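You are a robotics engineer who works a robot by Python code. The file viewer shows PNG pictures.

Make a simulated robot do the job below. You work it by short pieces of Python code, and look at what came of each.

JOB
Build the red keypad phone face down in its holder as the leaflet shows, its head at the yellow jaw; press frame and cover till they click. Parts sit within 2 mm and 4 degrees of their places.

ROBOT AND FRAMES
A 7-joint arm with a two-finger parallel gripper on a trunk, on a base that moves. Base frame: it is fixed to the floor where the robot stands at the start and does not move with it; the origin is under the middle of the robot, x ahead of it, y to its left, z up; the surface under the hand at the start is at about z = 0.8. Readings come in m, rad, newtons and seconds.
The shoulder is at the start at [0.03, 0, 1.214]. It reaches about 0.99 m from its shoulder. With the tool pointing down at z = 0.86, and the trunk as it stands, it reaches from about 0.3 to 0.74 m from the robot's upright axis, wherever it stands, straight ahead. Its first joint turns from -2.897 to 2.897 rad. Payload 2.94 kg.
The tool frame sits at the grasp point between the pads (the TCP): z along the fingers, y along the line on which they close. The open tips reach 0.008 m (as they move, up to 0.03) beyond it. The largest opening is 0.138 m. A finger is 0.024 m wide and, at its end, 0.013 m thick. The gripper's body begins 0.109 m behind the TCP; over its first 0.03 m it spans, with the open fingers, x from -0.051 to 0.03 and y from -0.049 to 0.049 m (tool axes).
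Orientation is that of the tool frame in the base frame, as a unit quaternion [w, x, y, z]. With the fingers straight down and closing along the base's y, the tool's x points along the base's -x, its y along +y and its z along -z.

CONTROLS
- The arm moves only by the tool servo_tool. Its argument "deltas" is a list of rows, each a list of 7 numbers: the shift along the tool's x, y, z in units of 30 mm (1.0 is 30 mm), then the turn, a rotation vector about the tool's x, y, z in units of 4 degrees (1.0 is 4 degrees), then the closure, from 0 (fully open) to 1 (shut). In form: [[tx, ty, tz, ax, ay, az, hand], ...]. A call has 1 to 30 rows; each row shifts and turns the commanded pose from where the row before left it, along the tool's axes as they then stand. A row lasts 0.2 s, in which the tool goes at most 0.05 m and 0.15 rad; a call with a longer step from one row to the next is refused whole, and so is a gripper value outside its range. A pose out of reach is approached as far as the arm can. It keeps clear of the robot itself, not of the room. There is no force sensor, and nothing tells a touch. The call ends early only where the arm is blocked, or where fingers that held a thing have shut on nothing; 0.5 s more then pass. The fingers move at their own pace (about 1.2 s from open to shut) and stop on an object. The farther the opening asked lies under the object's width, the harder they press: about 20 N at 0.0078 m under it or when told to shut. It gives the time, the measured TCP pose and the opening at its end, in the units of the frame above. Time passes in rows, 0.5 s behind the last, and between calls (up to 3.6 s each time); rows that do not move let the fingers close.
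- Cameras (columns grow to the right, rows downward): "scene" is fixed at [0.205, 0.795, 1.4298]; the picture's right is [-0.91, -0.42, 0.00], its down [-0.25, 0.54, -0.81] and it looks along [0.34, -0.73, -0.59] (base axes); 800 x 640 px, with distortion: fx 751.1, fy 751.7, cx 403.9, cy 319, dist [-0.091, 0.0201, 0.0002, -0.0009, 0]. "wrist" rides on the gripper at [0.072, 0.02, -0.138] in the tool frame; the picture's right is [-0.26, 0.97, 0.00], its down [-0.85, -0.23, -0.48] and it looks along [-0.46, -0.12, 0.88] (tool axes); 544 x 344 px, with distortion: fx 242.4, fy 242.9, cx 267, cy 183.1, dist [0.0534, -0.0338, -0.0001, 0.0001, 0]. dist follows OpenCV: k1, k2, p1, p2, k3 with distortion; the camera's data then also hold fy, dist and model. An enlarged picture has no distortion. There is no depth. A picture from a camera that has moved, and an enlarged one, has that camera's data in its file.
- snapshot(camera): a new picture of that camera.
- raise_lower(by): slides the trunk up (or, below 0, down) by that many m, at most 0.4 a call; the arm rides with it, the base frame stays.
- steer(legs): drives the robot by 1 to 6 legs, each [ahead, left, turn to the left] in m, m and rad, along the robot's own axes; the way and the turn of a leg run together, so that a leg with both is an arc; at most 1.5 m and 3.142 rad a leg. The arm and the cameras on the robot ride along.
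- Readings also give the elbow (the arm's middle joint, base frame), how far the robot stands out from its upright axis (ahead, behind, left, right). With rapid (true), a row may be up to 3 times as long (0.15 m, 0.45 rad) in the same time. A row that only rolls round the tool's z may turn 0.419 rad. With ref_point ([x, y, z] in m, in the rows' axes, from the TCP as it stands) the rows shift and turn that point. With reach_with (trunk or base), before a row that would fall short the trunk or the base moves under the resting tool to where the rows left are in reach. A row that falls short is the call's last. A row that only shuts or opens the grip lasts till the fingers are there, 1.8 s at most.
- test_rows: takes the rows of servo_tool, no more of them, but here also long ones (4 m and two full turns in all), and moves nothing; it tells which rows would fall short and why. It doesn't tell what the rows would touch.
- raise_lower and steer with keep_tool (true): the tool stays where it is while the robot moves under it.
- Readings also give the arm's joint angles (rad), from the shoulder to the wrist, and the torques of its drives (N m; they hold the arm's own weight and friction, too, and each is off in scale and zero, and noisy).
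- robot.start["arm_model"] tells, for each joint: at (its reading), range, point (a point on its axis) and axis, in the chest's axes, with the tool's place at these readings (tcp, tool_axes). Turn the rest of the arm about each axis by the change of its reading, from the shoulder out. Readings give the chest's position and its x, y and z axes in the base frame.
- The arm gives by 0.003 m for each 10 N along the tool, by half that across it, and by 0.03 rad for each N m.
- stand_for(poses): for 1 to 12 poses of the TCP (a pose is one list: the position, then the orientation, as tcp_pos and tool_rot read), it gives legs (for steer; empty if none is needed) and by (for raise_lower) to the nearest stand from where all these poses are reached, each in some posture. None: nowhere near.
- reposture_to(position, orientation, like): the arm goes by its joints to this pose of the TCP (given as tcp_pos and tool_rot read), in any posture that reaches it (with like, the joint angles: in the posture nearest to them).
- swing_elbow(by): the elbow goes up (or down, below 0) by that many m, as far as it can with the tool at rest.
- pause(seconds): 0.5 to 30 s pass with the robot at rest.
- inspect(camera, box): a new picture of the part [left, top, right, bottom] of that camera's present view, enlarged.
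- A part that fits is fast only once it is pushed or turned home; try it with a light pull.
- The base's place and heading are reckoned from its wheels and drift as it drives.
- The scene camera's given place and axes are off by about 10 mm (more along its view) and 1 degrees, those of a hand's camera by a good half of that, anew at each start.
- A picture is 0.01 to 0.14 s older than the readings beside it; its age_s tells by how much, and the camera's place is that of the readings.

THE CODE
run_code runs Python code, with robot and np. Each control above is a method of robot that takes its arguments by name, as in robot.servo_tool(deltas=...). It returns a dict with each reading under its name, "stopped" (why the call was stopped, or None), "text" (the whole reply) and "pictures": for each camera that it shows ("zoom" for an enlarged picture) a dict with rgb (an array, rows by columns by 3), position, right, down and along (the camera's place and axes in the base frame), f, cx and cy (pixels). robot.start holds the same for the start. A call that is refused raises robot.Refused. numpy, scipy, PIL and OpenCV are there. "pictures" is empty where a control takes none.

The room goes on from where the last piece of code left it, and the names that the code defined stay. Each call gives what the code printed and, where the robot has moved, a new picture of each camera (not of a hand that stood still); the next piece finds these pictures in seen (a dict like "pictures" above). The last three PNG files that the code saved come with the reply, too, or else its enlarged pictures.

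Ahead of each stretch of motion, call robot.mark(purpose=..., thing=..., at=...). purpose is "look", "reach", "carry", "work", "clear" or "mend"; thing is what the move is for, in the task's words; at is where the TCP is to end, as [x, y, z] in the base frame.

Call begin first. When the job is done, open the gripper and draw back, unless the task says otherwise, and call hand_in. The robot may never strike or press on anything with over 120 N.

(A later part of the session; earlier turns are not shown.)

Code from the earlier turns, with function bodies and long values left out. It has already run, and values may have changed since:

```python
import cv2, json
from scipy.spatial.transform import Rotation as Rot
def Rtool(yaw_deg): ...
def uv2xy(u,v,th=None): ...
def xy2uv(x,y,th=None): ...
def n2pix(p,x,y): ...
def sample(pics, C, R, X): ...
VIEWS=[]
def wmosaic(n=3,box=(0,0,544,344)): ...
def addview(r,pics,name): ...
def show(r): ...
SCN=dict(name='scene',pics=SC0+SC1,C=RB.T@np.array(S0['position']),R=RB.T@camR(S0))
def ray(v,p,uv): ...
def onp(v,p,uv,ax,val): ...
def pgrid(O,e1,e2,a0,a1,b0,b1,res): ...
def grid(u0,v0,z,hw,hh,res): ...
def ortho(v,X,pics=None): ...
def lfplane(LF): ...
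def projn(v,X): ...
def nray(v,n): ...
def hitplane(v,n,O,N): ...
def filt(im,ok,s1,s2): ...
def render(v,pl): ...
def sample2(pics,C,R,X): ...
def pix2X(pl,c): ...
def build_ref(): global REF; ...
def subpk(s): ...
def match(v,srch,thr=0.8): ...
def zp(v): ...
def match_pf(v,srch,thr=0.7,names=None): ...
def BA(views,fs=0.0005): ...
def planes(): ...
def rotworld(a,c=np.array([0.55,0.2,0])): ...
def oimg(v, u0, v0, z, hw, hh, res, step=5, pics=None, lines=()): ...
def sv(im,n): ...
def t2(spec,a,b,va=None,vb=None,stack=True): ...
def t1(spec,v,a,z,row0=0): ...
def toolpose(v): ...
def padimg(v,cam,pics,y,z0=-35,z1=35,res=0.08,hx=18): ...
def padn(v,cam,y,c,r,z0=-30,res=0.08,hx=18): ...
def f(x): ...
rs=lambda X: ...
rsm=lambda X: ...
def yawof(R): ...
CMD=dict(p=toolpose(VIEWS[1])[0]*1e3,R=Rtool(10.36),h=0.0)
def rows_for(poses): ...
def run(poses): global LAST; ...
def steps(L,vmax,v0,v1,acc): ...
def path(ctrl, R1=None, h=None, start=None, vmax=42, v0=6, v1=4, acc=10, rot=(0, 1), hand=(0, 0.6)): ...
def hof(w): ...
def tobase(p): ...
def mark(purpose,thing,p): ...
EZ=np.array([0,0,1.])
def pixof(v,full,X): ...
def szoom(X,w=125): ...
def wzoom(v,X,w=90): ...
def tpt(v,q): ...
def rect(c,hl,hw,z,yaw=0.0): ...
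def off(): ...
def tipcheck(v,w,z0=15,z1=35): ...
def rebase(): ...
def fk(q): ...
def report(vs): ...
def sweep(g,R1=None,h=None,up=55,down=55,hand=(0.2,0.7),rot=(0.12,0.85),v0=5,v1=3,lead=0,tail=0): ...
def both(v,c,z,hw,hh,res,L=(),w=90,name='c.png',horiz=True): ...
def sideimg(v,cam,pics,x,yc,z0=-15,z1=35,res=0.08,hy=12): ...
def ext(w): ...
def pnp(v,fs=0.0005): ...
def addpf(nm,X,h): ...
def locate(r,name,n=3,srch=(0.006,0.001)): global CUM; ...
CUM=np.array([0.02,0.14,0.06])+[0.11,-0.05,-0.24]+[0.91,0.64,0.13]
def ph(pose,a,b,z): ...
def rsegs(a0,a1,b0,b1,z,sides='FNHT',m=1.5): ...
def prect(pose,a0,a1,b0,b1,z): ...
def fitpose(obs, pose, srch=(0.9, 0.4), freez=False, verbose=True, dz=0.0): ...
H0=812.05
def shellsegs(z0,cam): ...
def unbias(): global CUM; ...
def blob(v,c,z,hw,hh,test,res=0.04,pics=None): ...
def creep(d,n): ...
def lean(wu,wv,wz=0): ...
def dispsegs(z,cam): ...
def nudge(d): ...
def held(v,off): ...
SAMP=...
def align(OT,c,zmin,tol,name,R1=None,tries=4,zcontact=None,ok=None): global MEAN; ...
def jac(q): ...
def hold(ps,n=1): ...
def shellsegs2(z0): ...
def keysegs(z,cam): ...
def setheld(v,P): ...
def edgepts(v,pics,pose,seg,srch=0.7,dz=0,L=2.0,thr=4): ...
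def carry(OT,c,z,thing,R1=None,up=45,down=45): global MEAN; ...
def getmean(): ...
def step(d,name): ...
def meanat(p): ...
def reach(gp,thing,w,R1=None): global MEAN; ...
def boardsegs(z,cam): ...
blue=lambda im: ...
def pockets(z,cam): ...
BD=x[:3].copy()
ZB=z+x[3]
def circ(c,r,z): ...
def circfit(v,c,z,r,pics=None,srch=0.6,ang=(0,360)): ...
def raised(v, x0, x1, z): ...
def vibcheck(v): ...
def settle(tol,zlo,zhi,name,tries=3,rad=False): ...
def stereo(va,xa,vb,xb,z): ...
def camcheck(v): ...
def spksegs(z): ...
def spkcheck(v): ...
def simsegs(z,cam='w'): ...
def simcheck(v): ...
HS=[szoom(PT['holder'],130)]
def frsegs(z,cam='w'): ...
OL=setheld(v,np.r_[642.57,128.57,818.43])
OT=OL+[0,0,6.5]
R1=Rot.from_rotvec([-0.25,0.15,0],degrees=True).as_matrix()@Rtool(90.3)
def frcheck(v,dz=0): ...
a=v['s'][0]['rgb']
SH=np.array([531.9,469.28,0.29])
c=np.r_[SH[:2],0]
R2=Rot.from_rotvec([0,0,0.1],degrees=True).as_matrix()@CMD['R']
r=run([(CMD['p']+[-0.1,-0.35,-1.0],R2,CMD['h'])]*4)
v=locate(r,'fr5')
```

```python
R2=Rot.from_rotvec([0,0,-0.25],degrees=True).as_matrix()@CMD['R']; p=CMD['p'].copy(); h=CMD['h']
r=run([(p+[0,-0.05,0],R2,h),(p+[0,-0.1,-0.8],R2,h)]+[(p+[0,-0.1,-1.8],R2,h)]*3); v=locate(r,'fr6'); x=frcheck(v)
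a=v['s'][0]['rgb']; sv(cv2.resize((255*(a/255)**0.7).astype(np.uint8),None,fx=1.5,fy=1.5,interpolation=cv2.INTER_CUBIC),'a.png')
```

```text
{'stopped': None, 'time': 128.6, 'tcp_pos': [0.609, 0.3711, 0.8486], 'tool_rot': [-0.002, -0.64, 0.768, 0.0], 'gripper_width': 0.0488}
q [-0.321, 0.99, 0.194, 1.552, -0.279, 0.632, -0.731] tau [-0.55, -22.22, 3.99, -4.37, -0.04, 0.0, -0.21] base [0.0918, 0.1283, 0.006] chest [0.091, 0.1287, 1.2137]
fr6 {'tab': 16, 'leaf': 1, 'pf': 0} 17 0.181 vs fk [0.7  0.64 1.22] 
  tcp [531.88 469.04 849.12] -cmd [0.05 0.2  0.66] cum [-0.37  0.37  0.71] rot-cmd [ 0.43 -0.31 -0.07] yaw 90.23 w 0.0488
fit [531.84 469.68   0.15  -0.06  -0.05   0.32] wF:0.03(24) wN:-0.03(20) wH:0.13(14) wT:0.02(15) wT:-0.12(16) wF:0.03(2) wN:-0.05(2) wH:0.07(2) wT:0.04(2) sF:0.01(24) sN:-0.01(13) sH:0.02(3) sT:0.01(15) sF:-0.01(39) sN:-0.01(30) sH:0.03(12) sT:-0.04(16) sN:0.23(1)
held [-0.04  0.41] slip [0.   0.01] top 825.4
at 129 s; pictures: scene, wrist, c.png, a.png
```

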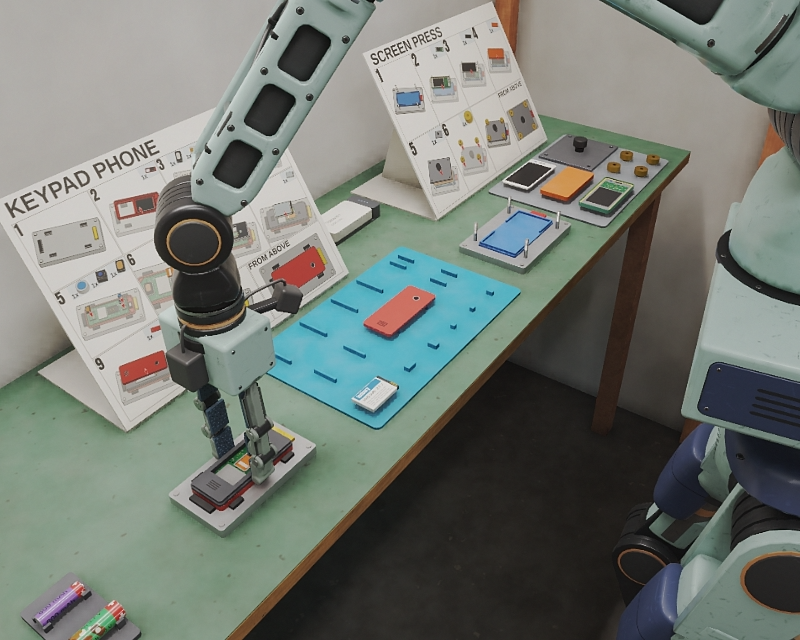

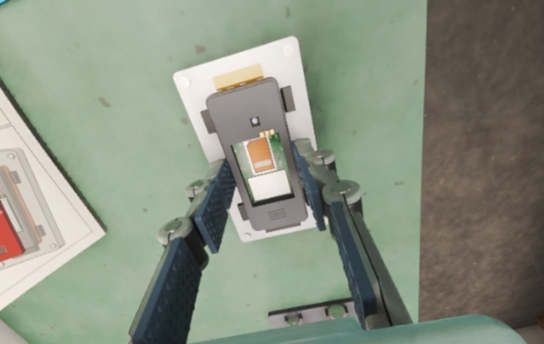

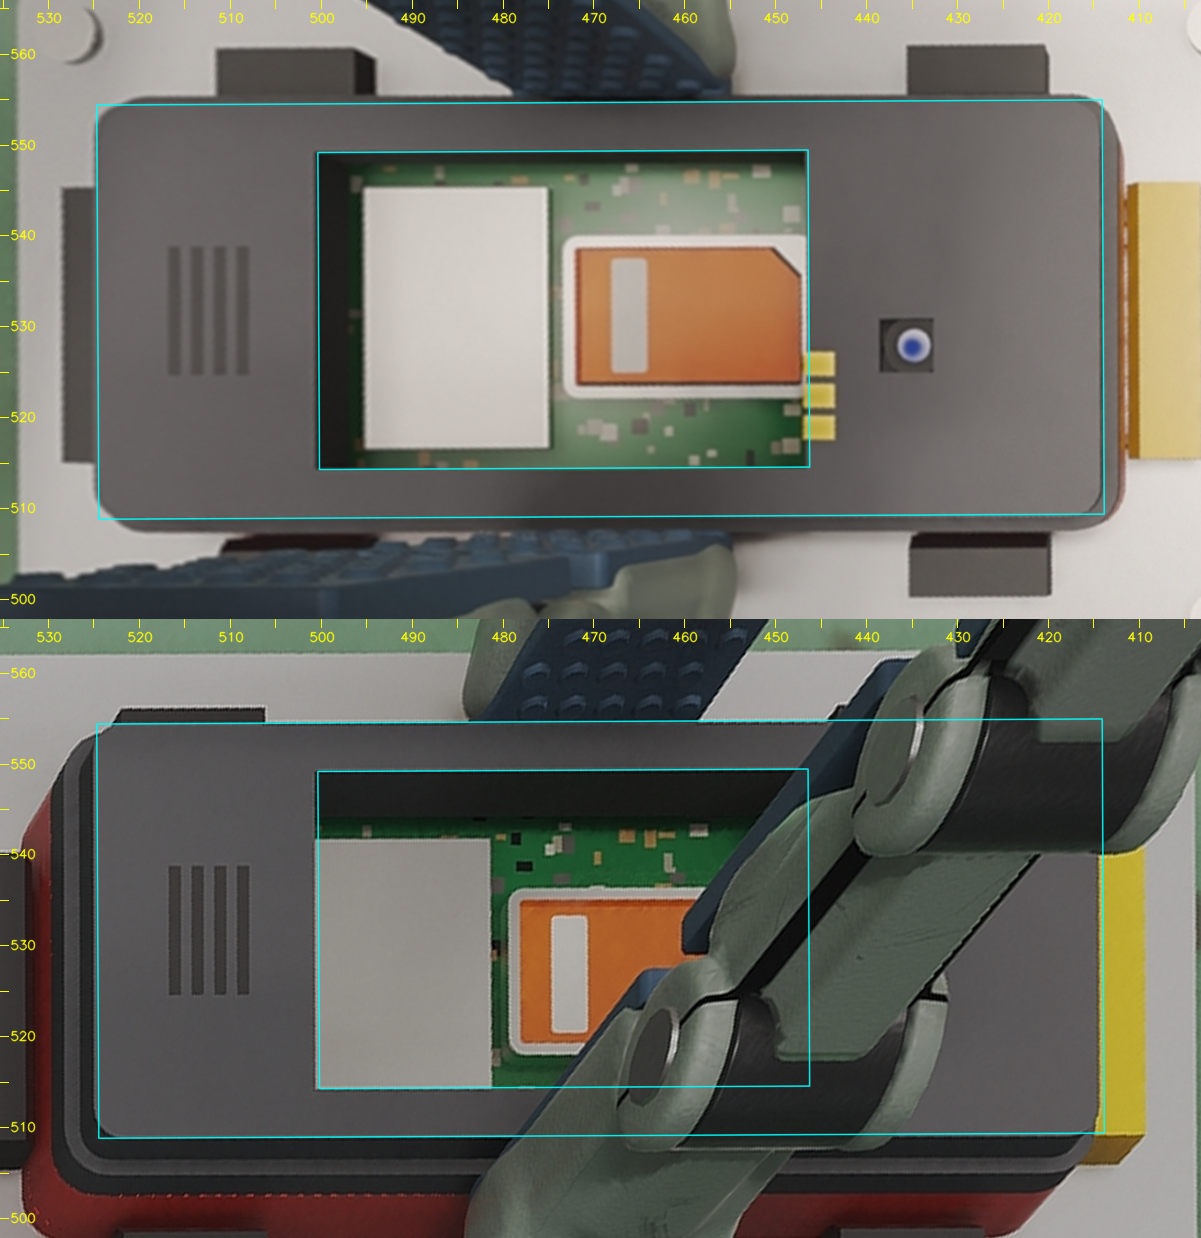

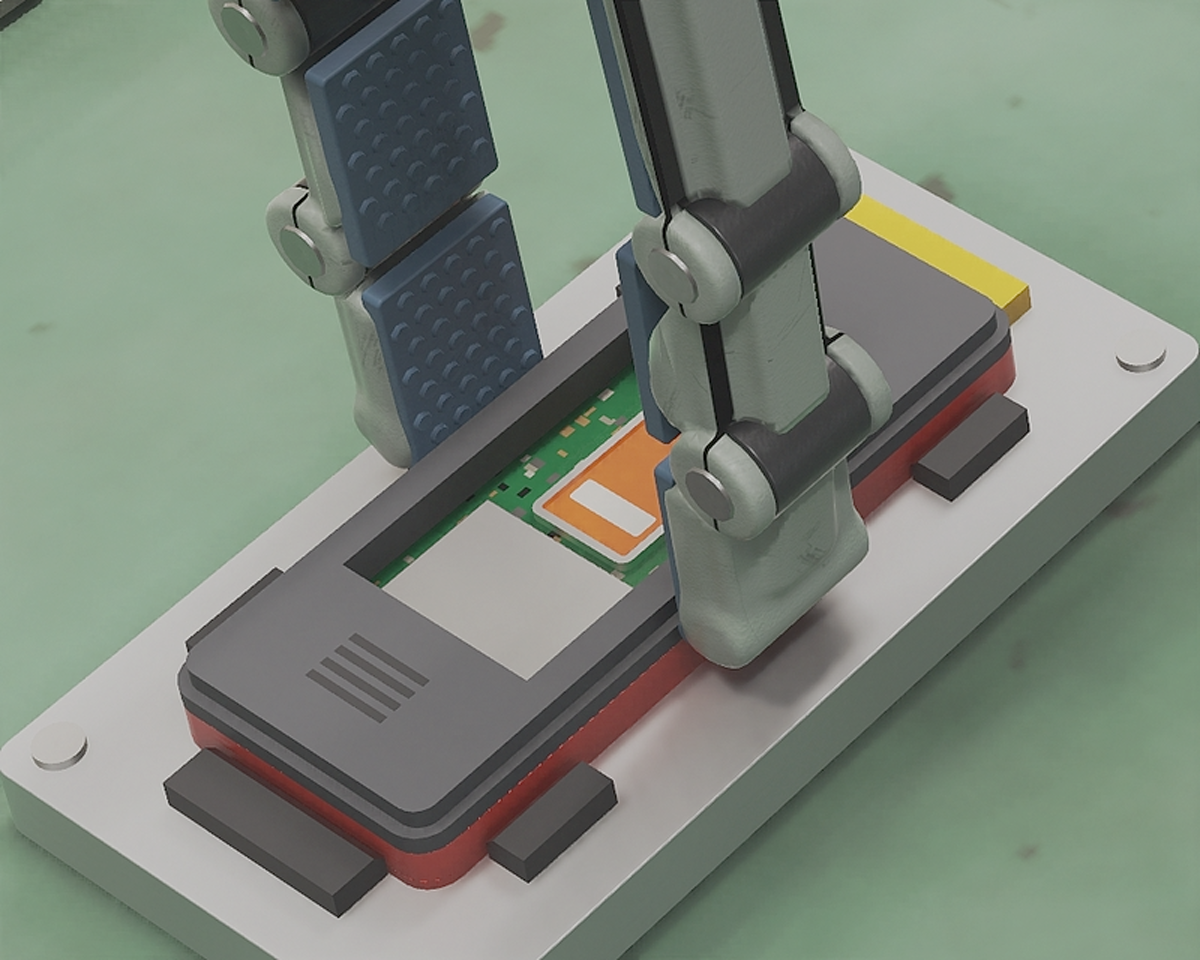

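```python
def bdfit(v):
    return fitpose([(v,v['pics'],rsegs(0.17,22,-7.87,7.87,ZB+1.55,'FNT',3)+rsegs(-23.95,-3.05,-15,15,ZB+1.45,'FNT',3)),(SCN,v['s'],rsegs(-23.95,-3.05,-15,15,ZB+1.45,'FH',3)+rsegs(0.17,14,-7.87,7.87,ZB+1.55,'FT',2))],BD,srch=(0.6,0.3),freez=1)
bdfit(v)
p=CMD['p'].copy(); h=CMD['h']; R2=CMD['R']
mark('work','frame',p+[0,0,-0.4])
r=run(hold([(p+[0,0,-d],R2,h) for d in (1.5,3,4.5,6)],2)); v=locate(r,'fr7'); x=frcheck(v); bdfit(v)
a=v['s'][0]['rgb']; sv(cv2.resize((255*(a/255)**0.7).astype(np.uint8),None,fx=1.5,fy=1.5,interpolation=cv2.INTER_CUBIC),'a.png')
```

```text
fit [531.78 474.91   0.46  -0.04   0.     0.  ] wF:0.05(7) wN:-0.05(7) wT:0.03(4) wF:-0.06(7) wN:0.17(7) wT:-0.03(11) sF:-0.06(7) sH:0.02(11) sF:0.06(4) sT:-0.03(5)
{'stopped': None, 'time': 129.9, 'tcp_pos': [0.609, 0.3711, 0.8484], 'tool_rot': [-0.001, -0.64, 0.768, 0.0], 'gripper_width': 0.0488}
q [-0.321, 0.991, 0.194, 1.55, -0.279, 0.628, -0.73] tau [-0.71, -15.35, 2.95, -2.82, -0.02, -0.57, -0.14] base [0.0918, 0.1283, 0.006] chest [0.0886, 0.1287, 1.2146]
fr7 {'tab': 16, 'leaf': 1, 'pf': 0} 17 0.188 vs fk [-1.35 -1.2  -0.13] 
  tcp [531.84 469.04 848.9 ] -cmd [-0.03 -0.01  5.78] cum [-0.41  0.36  6.49] rot-cmd [ 0.55 -0.45 -0.06] yaw 90.24 w 0.0488
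fit [531.88 469.73   0.16  -0.02  -0.24   0.42] wF:0.02(24) wN:-0.04(20) wH:0.14(14) wT:0.02(15) wT:-0.11(16) wF:0.03(2) wN:-0.05(2) wH:0.08(2) wT:0.05(2) sF:0.01(24) sN:-0.00(11) sH:-0.03(2) sT:0.01(15) sF:-0.00(38) sN:-0.01(30) sH:0.02(12) sT:-0.04(16) sN:0.18(1)
held [-0.    0.46] slip [0.01 0.02] top 825.22
fit [531.8  474.96   0.49  -0.12   0.     0.  ] wF:0.04(7) wN:-0.05(7) wT:0.04(4) wF:-0.05(7) wN:0.18(7) wT:-0.02(11) sF:-0.05(7) sH:-0.01(11) sF:0.03(4) sT:0.19(1)
at 130 s; pictures: scene, wrist, c.png, a.png
```

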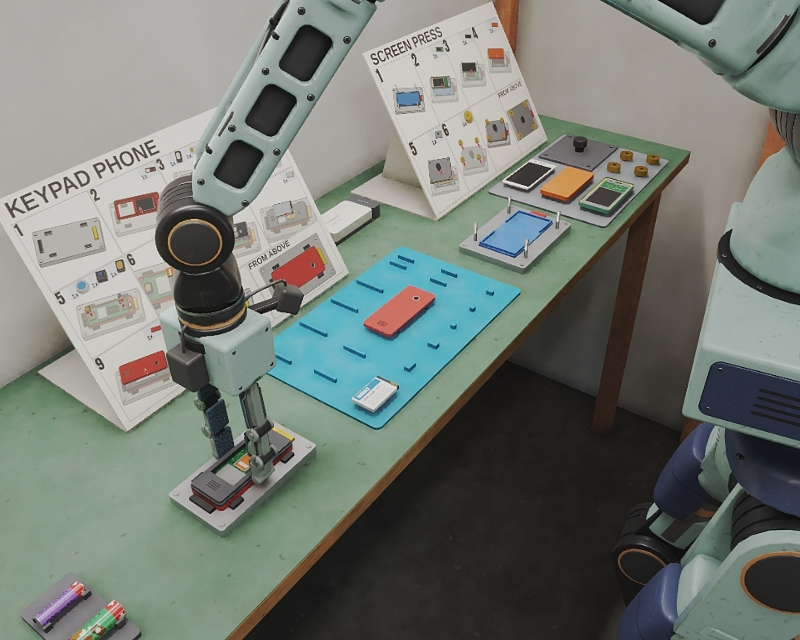

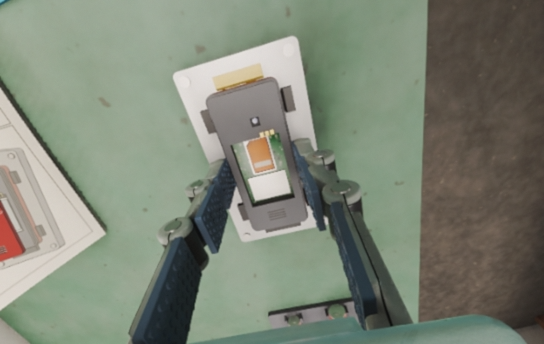

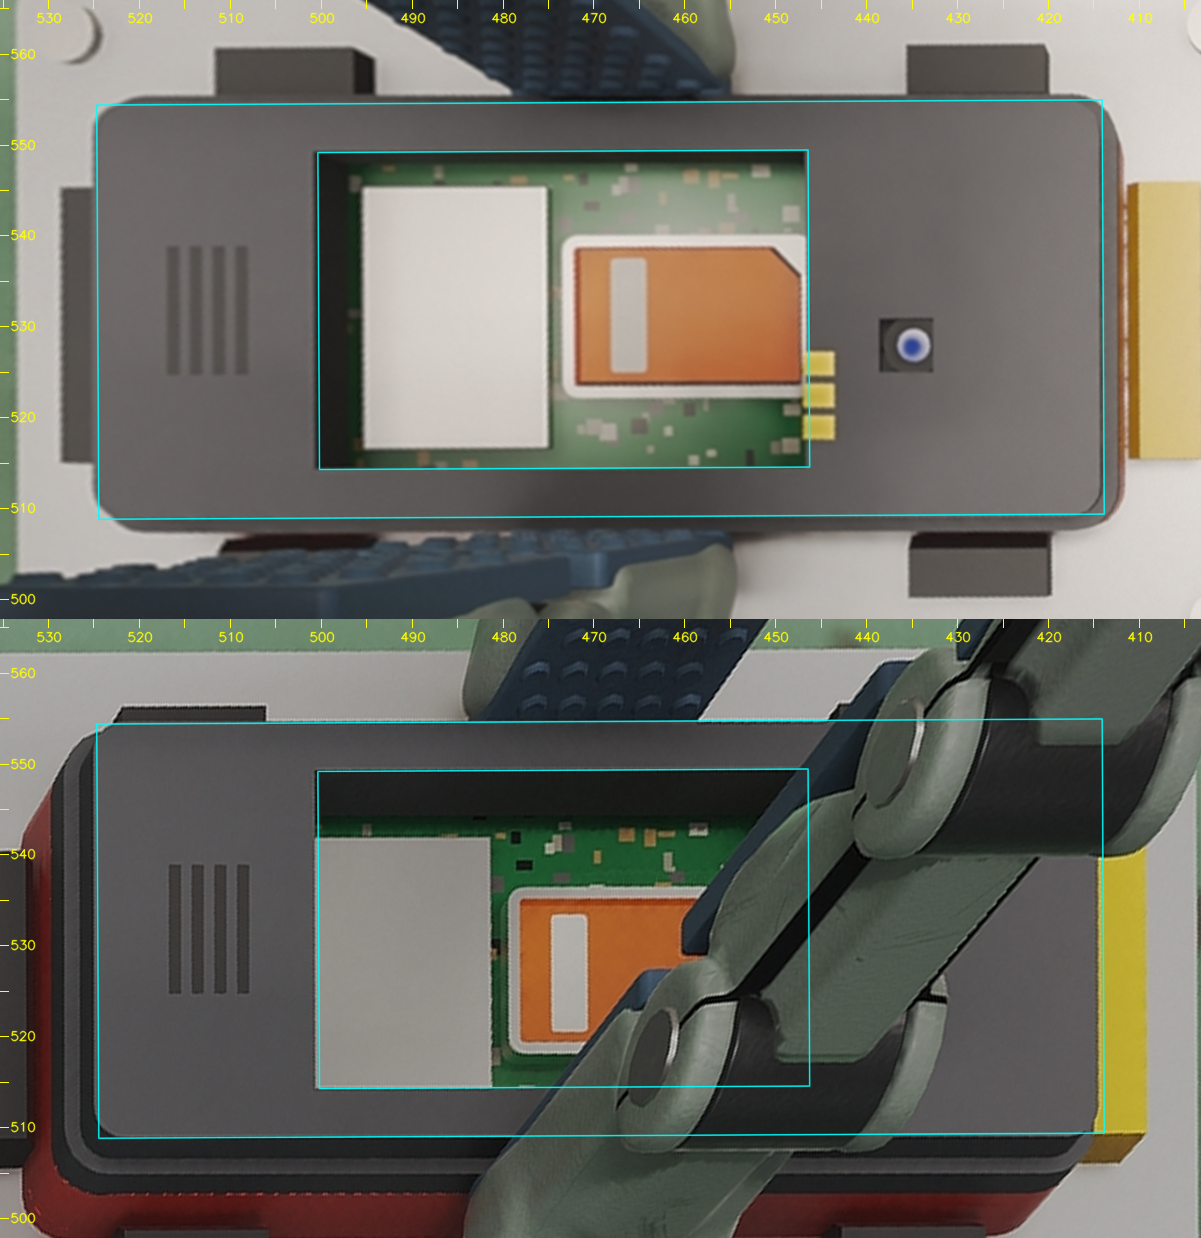

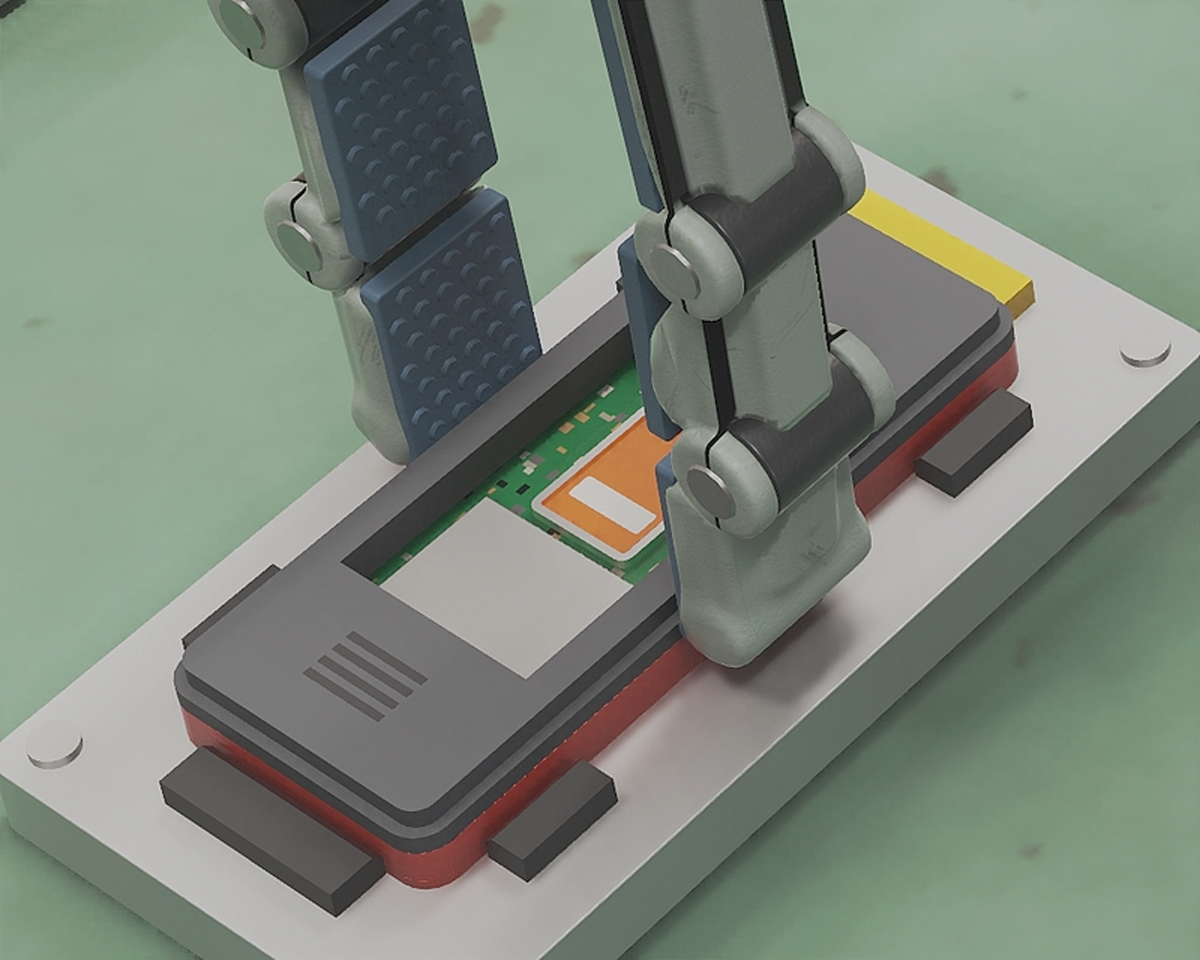

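```python
def seam(pose,name='a.png',z0=810,z1=830):
    s=[szoom(ph(pose,-45,-10,820),60),szoom(ph(pose,40,-24,820),60),szoom(ph(pose,0,-24,820),60)]
    t=np.radians(pose[2]); ea=np.array([np.sin(t),-np.cos(t),0]); eb=np.array([np.cos(t),np.sin(t),0]); out=[]
    for O,e,l in [(ph(pose,0,-24.4,0),ea,60),(ph(pose,-57,0,0),-eb,30)]:
        X=pgrid(O*1e-3,e,-EZ,-l*1e-3,l*1e-3,-z1*1e-3,-z0*1e-3,0.05e-3); im=sample2(s,SCN['C'],SCN['R'],X)[0]
        im=cv2.resize(im.astype(np.float32),(1200,im.shape[0]),interpolation=cv2.INTER_AREA)
        im=np.ascontiguousarray((255*np.clip(im/170,0,1)**0.7).astype(np.uint8))
        for z in range(z0+1,z1):
            rr=int(round((z1-z)/0.05)); cv2.line(im,(0,rr),(10,rr),(255,255,0),1); cv2.line(im,(1190,rr),(1200,rr),(255,255,0),1); cv2.line(im,(300,rr),(306,rr),(255,255,0),1); cv2.line(im,(900,rr),(906,rr),(255,255,0),1); cv2.putText(im,'%d'%z,(12,rr+4),0,0.38,(255,255,0),1,cv2.LINE_AA)
        out.append(im)
    sv(np.vstack(out),name); return s
s=seam(x[:3])
a=s[0]['rgb']; sv(cv2.resize((255*np.clip(a/190,0,1)**0.7).astype(np.uint8),None,fx=1.4,fy=1.4,interpolation=cv2.INTER_CUBIC),'b.png')
for w in VIEWS[-5:-2]: print(w['name']); bdfit(w)
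```

```text
fr3
fit [531.74 474.44   0.46  -0.01   0.     0.  ] wF:0.05(7) wN:-0.05(7) wT:0.01(4) wF:-0.06(7) wN:0.15(7) wT:-0.00(12) sF:-0.04(7) sH:0.02(12) sF:0.09(4) sT:-0.03(5)
fr4
fit [531.84 474.92   0.44  -0.     0.     0.  ] wF:0.03(7) wN:-0.04(7) wT:0.03(4) wF:-0.07(7) wN:0.17(7) wT:-0.02(12) sF:-0.05(7) sH:0.02(12) sF:0.08(4) sT:-0.03(5)
fr5
fit [531.81 474.88   0.46  -0.01   0.     0.  ] wF:0.04(7) wN:-0.05(7) wT:0.02(4) wF:-0.06(7) wN:0.15(7) wT:-0.02(11) sF:-0.05(7) sH:0.03(11) sF:0.08(4) sT:-0.03(5)
at 130 s; pictures: a.png, b.png
```

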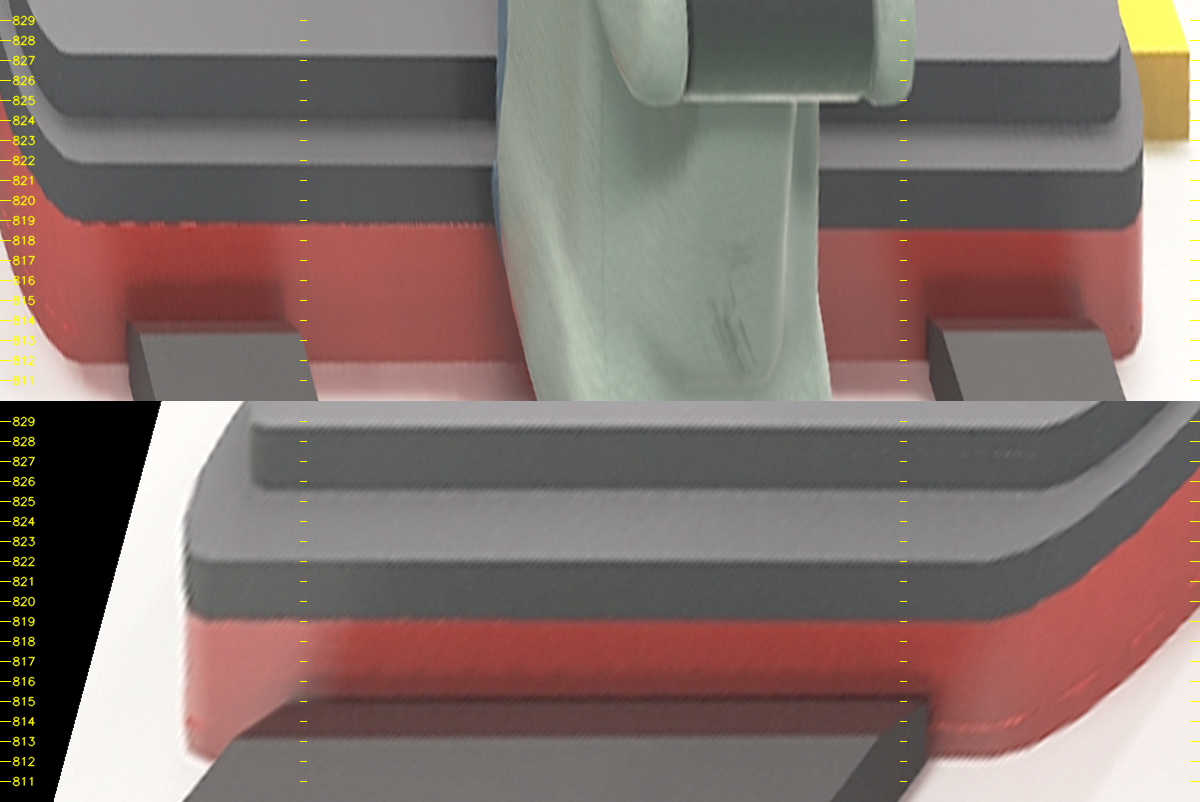

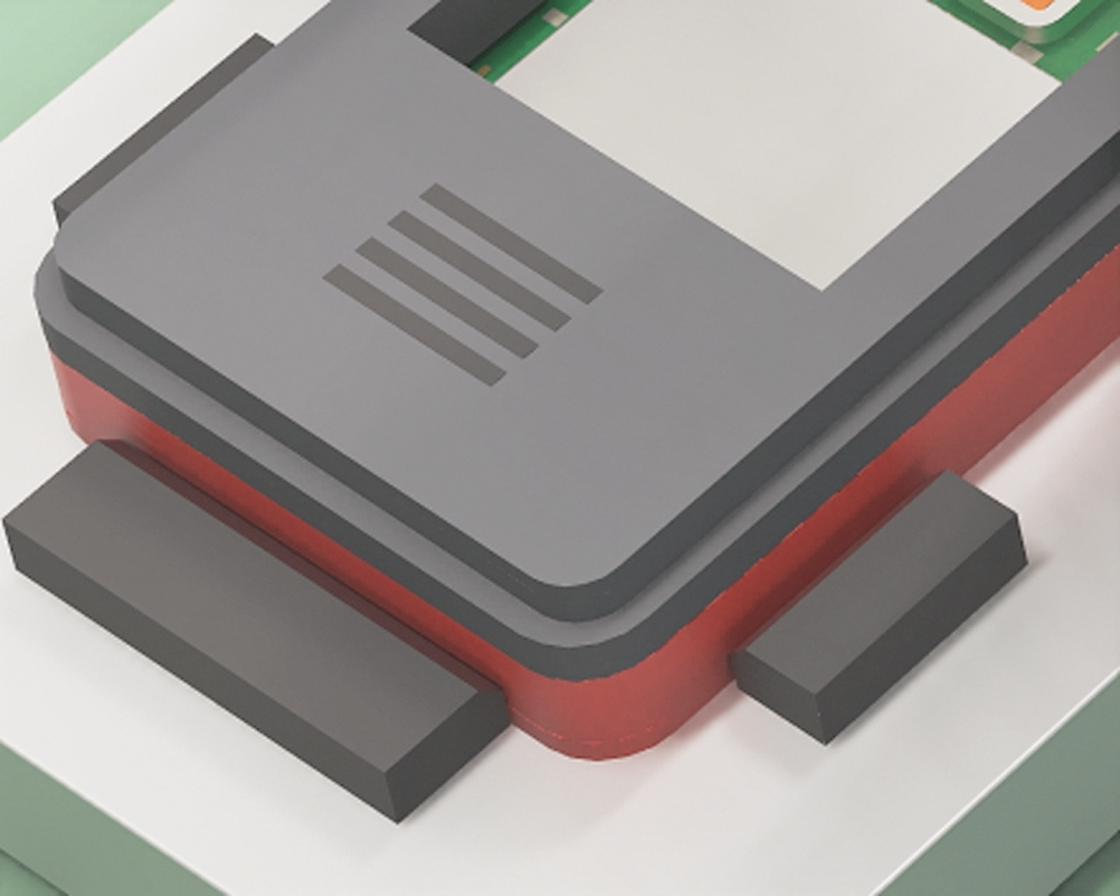

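```python
p=CMD['p'].copy(); h=CMD['h']; R2=CMD['R']
r=run(hold([(p+[0,0,-d],R2,h) for d in (2,4)],1)); v=locate(r,'fr8'); x=frcheck(v); bdfit(v); s=seam(x[:3])
```

```text
{'stopped': None, 'time': 130.6, 'tcp_pos': [0.6095, 0.372, 0.8474], 'tool_rot': [-0.001, -0.64, 0.768, 0.0], 'gripper_width': 0.0488}
q [-0.323, 0.998, 0.194, 1.543, -0.279, 0.632, -0.731] tau [-0.77, -12.3, 2.85, -2.81, -0.07, -1.61, -0.19] base [0.0918, 0.1282, 0.006] chest [0.0873, 0.1273, 1.2153]
fr8 {'tab': 16, 'leaf': 1, 'pf': 0} 17 0.205 vs fk [ 0.49 -0.52  0.9 ] 
  tcp [531.92 469.27 847.58] -cmd [0.08 0.24 2.68] cum [-0.33  0.6   9.17] rot-cmd [ 0.49 -0.39 -0.06] yaw 90.24 w 0.0488
fit [531.89 469.78   0.29   1.06  -0.39   0.59] wF:0.12(24) wN:-0.00(20) wH:0.00(11) wT:-0.14(10) wT:-0.02(2) wF:0.02(2) wN:-0.08(2) wH:-0.06(2) wT:-0.10(2) sF:-0.05(24) sN:-0.01(11) sH:-0.02(1) sT:-0.17(15) sF:-0.04(26) sN:-0.00(30) sH:0.02(12) sT:0.03(16) sN:-0.26(1) sH:0.21(1)
held [0.04 0.67] slip [-0.03 -0.14] top 824.98
fit [531.84 475.02   0.44  -0.03   0.     0.  ] wF:0.05(7) wN:-0.05(7) wT:0.03(4) wF:-0.07(7) wN:0.16(7) wT:-0.02(12) sF:-0.05(7) sH:0.02(12) sF:0.08(4) sT:-0.03(5)
at 131 s; pictures: scene, wrist, c.png, a.png
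```

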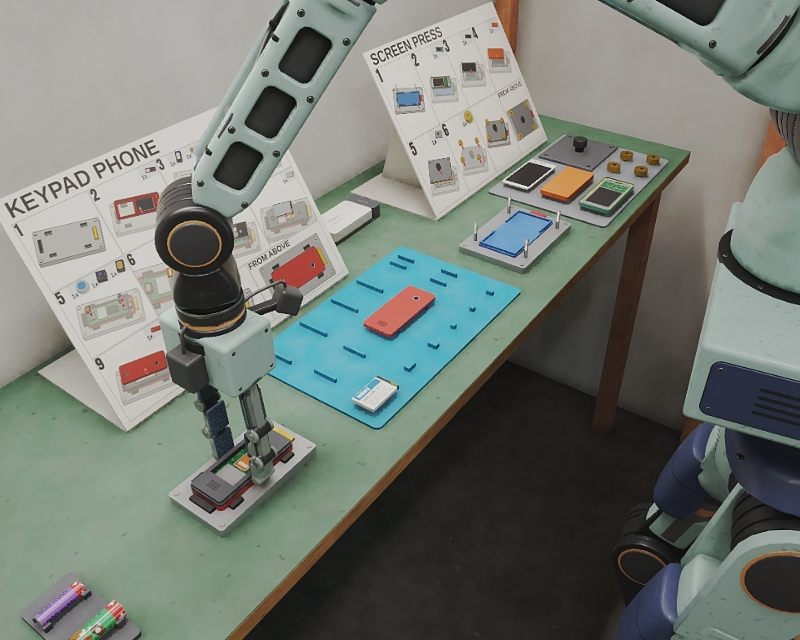

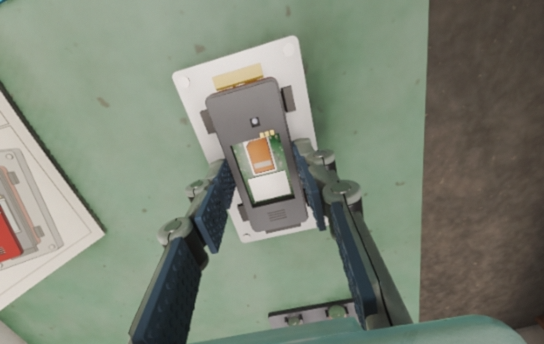

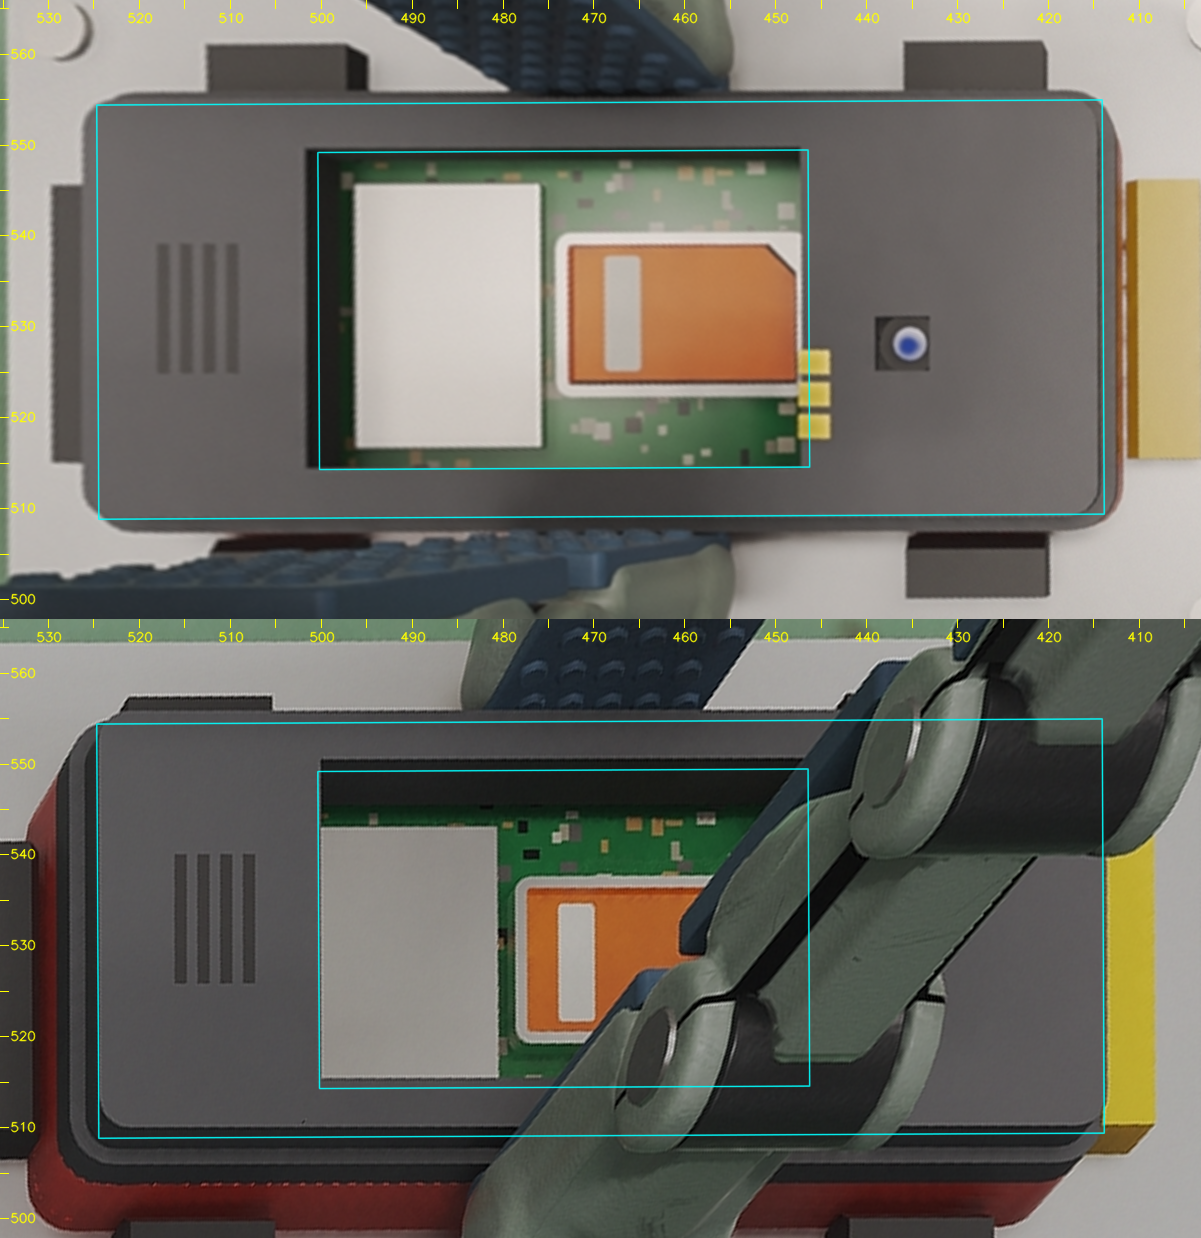

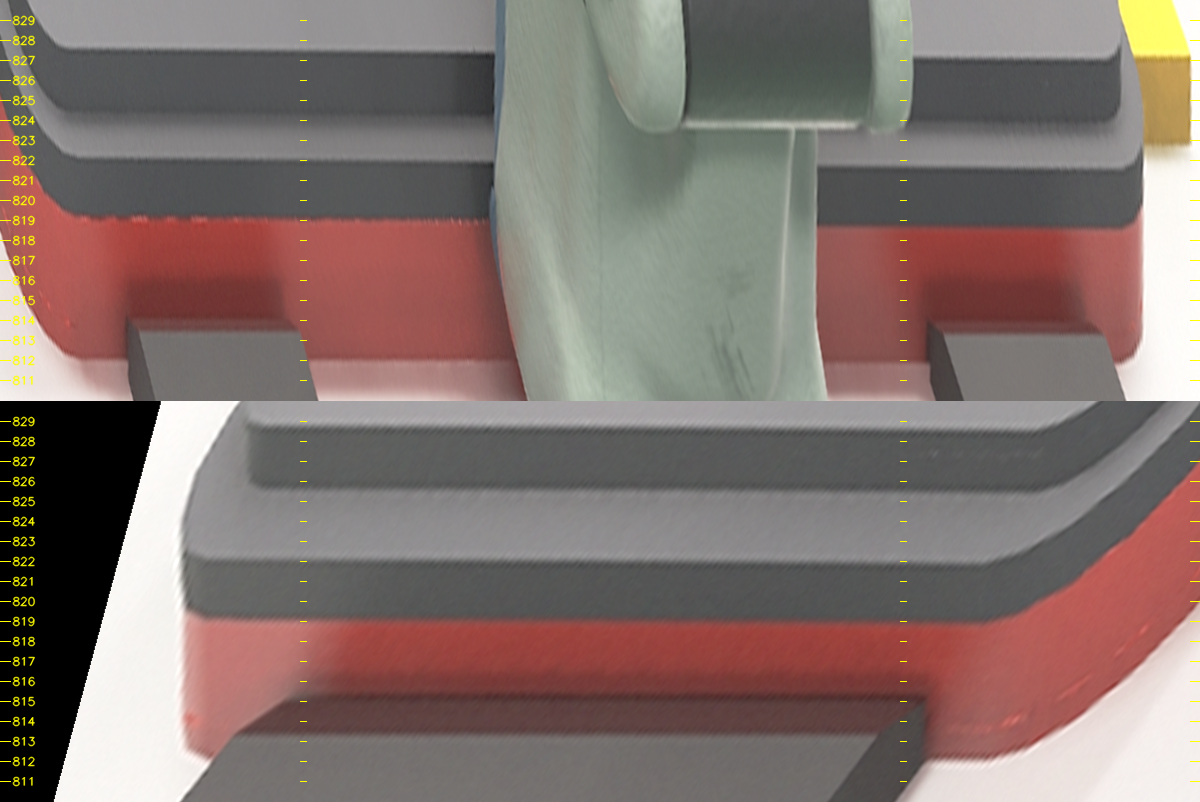

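```python
p=CMD['p'].copy(); h=CMD['h']; R2=CMD['R']
mark('work','frame',np.r_[p[:2],851.1])
U=lambda d:p+[0,0,d]
r=run([(U(5),R2,h),(U(9.5),R2,h),(U(9.5),R2,h),(U(9.5),R2,hof(53)),(U(11.1),R2,hof(53)),(U(11.1),R2,hof(53)),(U(11.1),R2,hof(44)),(U(12.1),R2,hof(44)),(U(13.1),R2,hof(44)),(U(13.1),R2,hof(44))])
v=locate(r,'fr9'); x=frcheck(v); s=seam(x[:3])
```

```text
{'stopped': None, 'time': 133.1, 'tcp_pos': [0.6083, 0.3707, 0.8496], 'tool_rot': [-0.001, -0.64, 0.768, 0.0], 'gripper_width': 0.0488}
q [-0.321, 0.984, 0.194, 1.557, -0.279, 0.63, -0.73] tau [-0.62, -25.07, 3.44, -4.58, -0.11, -0.17, -0.11] base [0.0918, 0.1283, 0.006] chest [0.0897, 0.1292, 1.2152]
fr9 {'tab': 16, 'leaf': 2, 'pf': 0} 18 0.143 vs fk [ 0.52  1.76 -1.7 ] 
  tcp [531.52 469.16 850.31] -cmd [ -0.4   -0.12 -10.36] cum [-0.73  0.48 -1.2 ] rot-cmd [ 0.45 -0.36 -0.08] yaw 90.22 w 0.0488
fit [531.55 469.82   0.17   0.06   0.09   0.32] wF:-0.02(24) wN:-0.07(20) wH:0.18(14) wT:0.06(15) wT:-0.06(15) wF:0.01(2) wN:-0.08(2) wH:0.11(2) wT:0.09(2) sF:0.02(24) sN:0.01(12) sH:0.01(3) sT:-0.00(15) sF:0.01(39) sN:0.01(30) sH:-0.02(12) sT:-0.05(16) sN:-0.03(1) sH:0.02(1)
held [-0.37  0.53] slip [0.04 0.03] top 826.71
at 133 s; pictures: scene, wrist, c.png, a.png
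```

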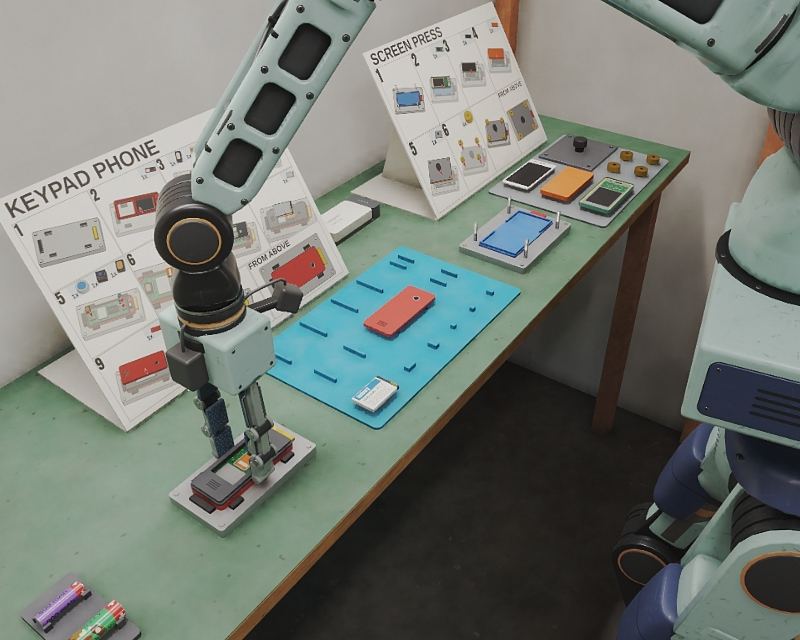

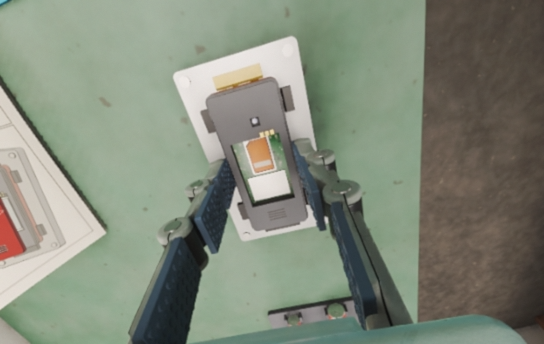

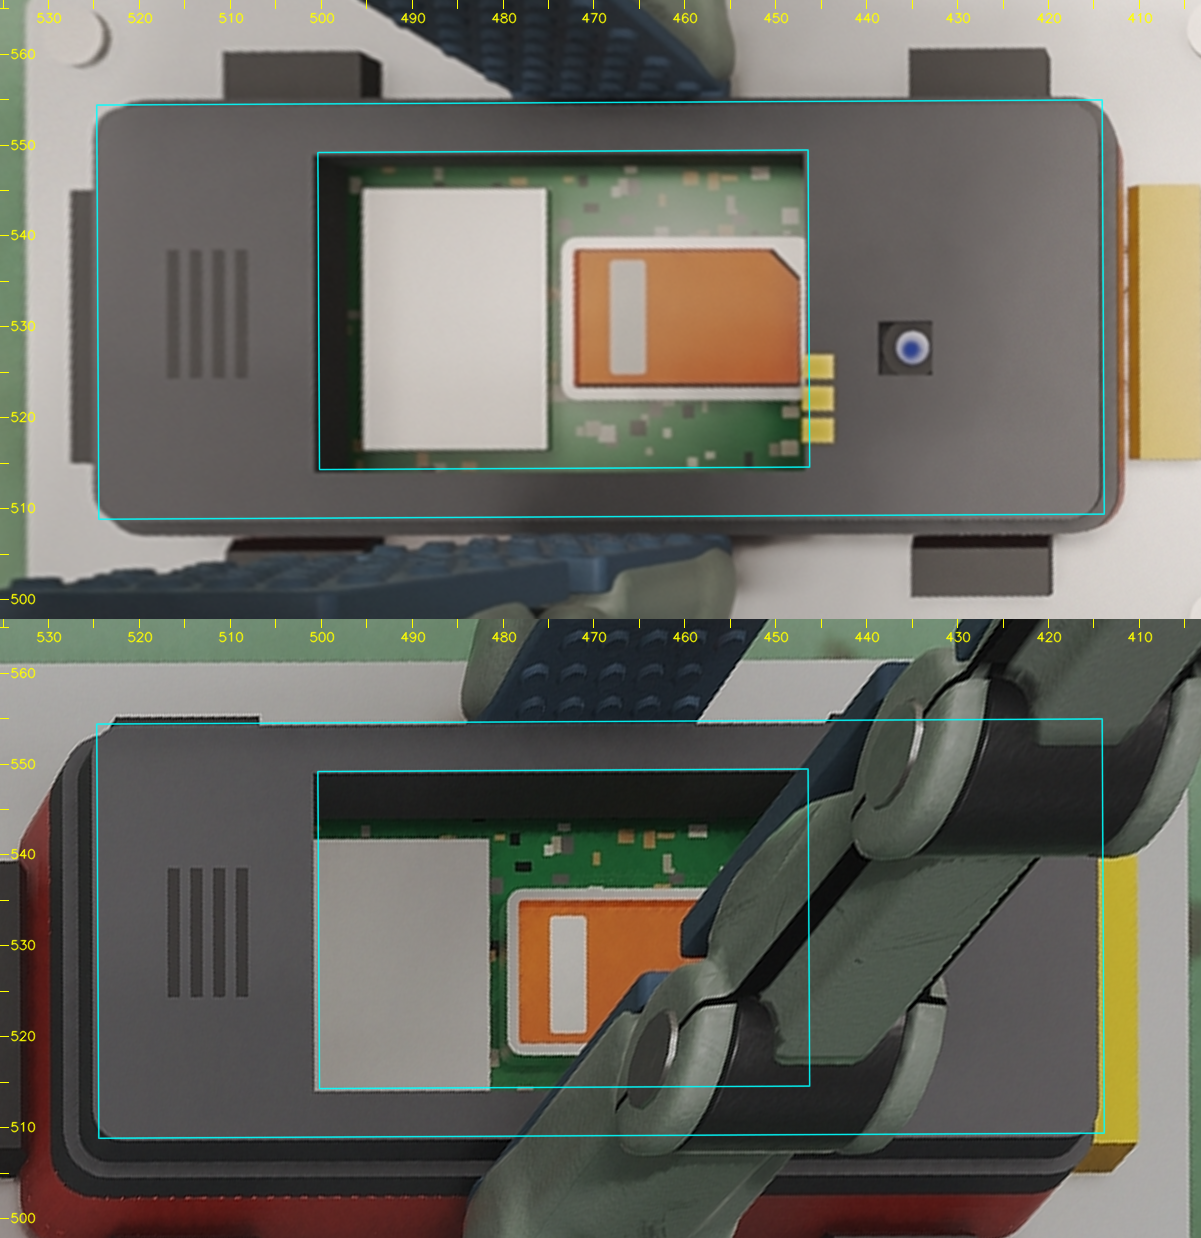

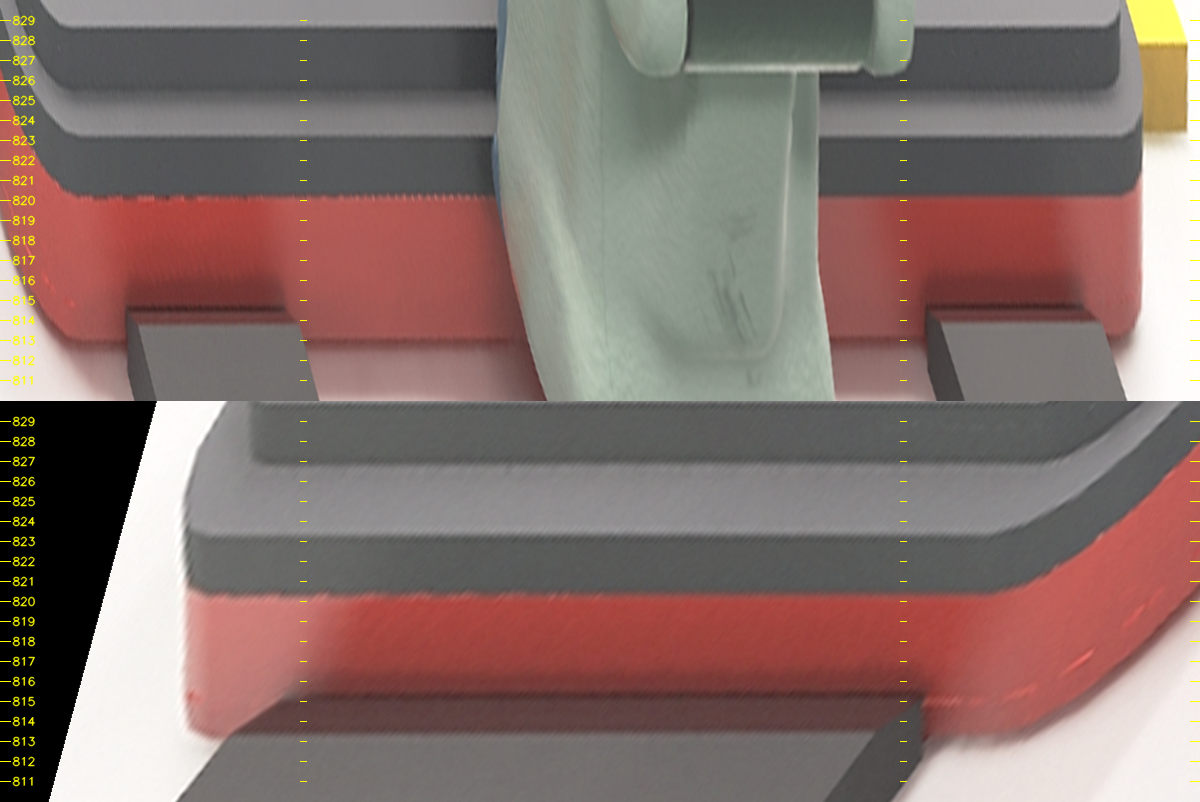

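```python
fitpose([(v,v['pics'],rsegs(0.17,22,-7.87,7.87,ZB+1.55,'FNT',3)+rsegs(-23.95,-3.05,-15,15,ZB+1.45,'FNT',3)),(SCN,v['s'],rsegs(-23.95,-3.05,-15,15,ZB+1.45,'FH',3)+rsegs(0.17,14,-7.87,7.87,ZB+1.55,'FT',2))],np.array([531.5,475.05,0.45]),srch=(0.6,0.3),freez=1,dz=1.35)
p=CMD['p'].copy(); h=CMD['h']; R2=CMD['R']; q=p+[0.15,-0.15,-1.6]
r=run([(q,R2,h)]*2)
mark('clear','frame',q)
r=run([(q,R2,hof(57))]); v=locate(r,'fr_rel')
z=825.35
both(v,c,z,66,34,0.11,[],w=200,horiz=False)
x=fitpose([(v,v['pics'],frsegs(z)),(SCN,v['s'],frsegs(z,'s'))],np.r_[531.7,469.7,0.2],srch=(0.8,0.3),freez=2); print(z+x[3])
```

```text
fit [531.65 475.07   0.26   1.18   0.     0.  ] wF:0.04(7) wN:-0.06(7) wT:0.02(4) wF:-0.10(7) wN:0.12(7) wT:-0.02(11) sF:-0.02(7) sH:0.01(11) sF:0.14(4) sT:-0.03(5)
{'stopped': None, 'time': 133.6, 'tcp_pos': [0.6091, 0.37, 0.849], 'tool_rot': [-0.001, -0.64, 0.768, 0.001], 'gripper_width': 0.0488}
q [-0.319, 0.986, 0.194, 1.555, -0.279, 0.628, -0.731] tau [-0.13, -24.37, 3.5, -5.04, -0.11, 0.07, -0.24] base [0.0918, 0.1283, 0.006] chest [0.0898, 0.1292, 1.2152]
{'stopped': None, 'time': 134.2, 'tcp_pos': [0.6093, 0.3698, 0.8491], 'tool_rot': [-0.001, -0.64, 0.768, 0.001], 'gripper_width': 0.057}
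q [-0.319, 0.986, 0.195, 1.555, -0.279, 0.63, -0.731] tau [-0.7, -24.41, 3.69, -4.76, -0.1, -0.1, -0.15] base [0.0918, 0.1282, 0.006] chest [0.0897, 0.1292, 1.2152]
fr_rel {'tab': 16, 'leaf': 2, 'pf': 0} 18 0.251 vs fk [ 0.05 -0.72 -0.28] 
  tcp [532.18 468.27 849.46] -cmd [ 0.5  -0.73  0.75] cum [-0.23 -0.25 -0.45] rot-cmd [ 0.5  -0.34 -0.11] yaw 90.19 w 0.057
fit [531.92 469.13   0.14   0.11  -0.01   0.36] wF:0.02(24) wN:-0.01(20) wH:0.14(14) wT:0.03(15) wT:-0.10(16) wF:0.03(2) wN:-0.06(2) wH:0.06(2) wT:0.04(2) sF:0.01(24) sN:-0.00(16) sH:-0.03(3) sT:0.01(14) sF:-0.01(42) sN:-0.01(33) sH:0.02(10) sT:-0.04(16)
825.4632753272033
at 134 s; pictures: scene, wrist, c.png
```

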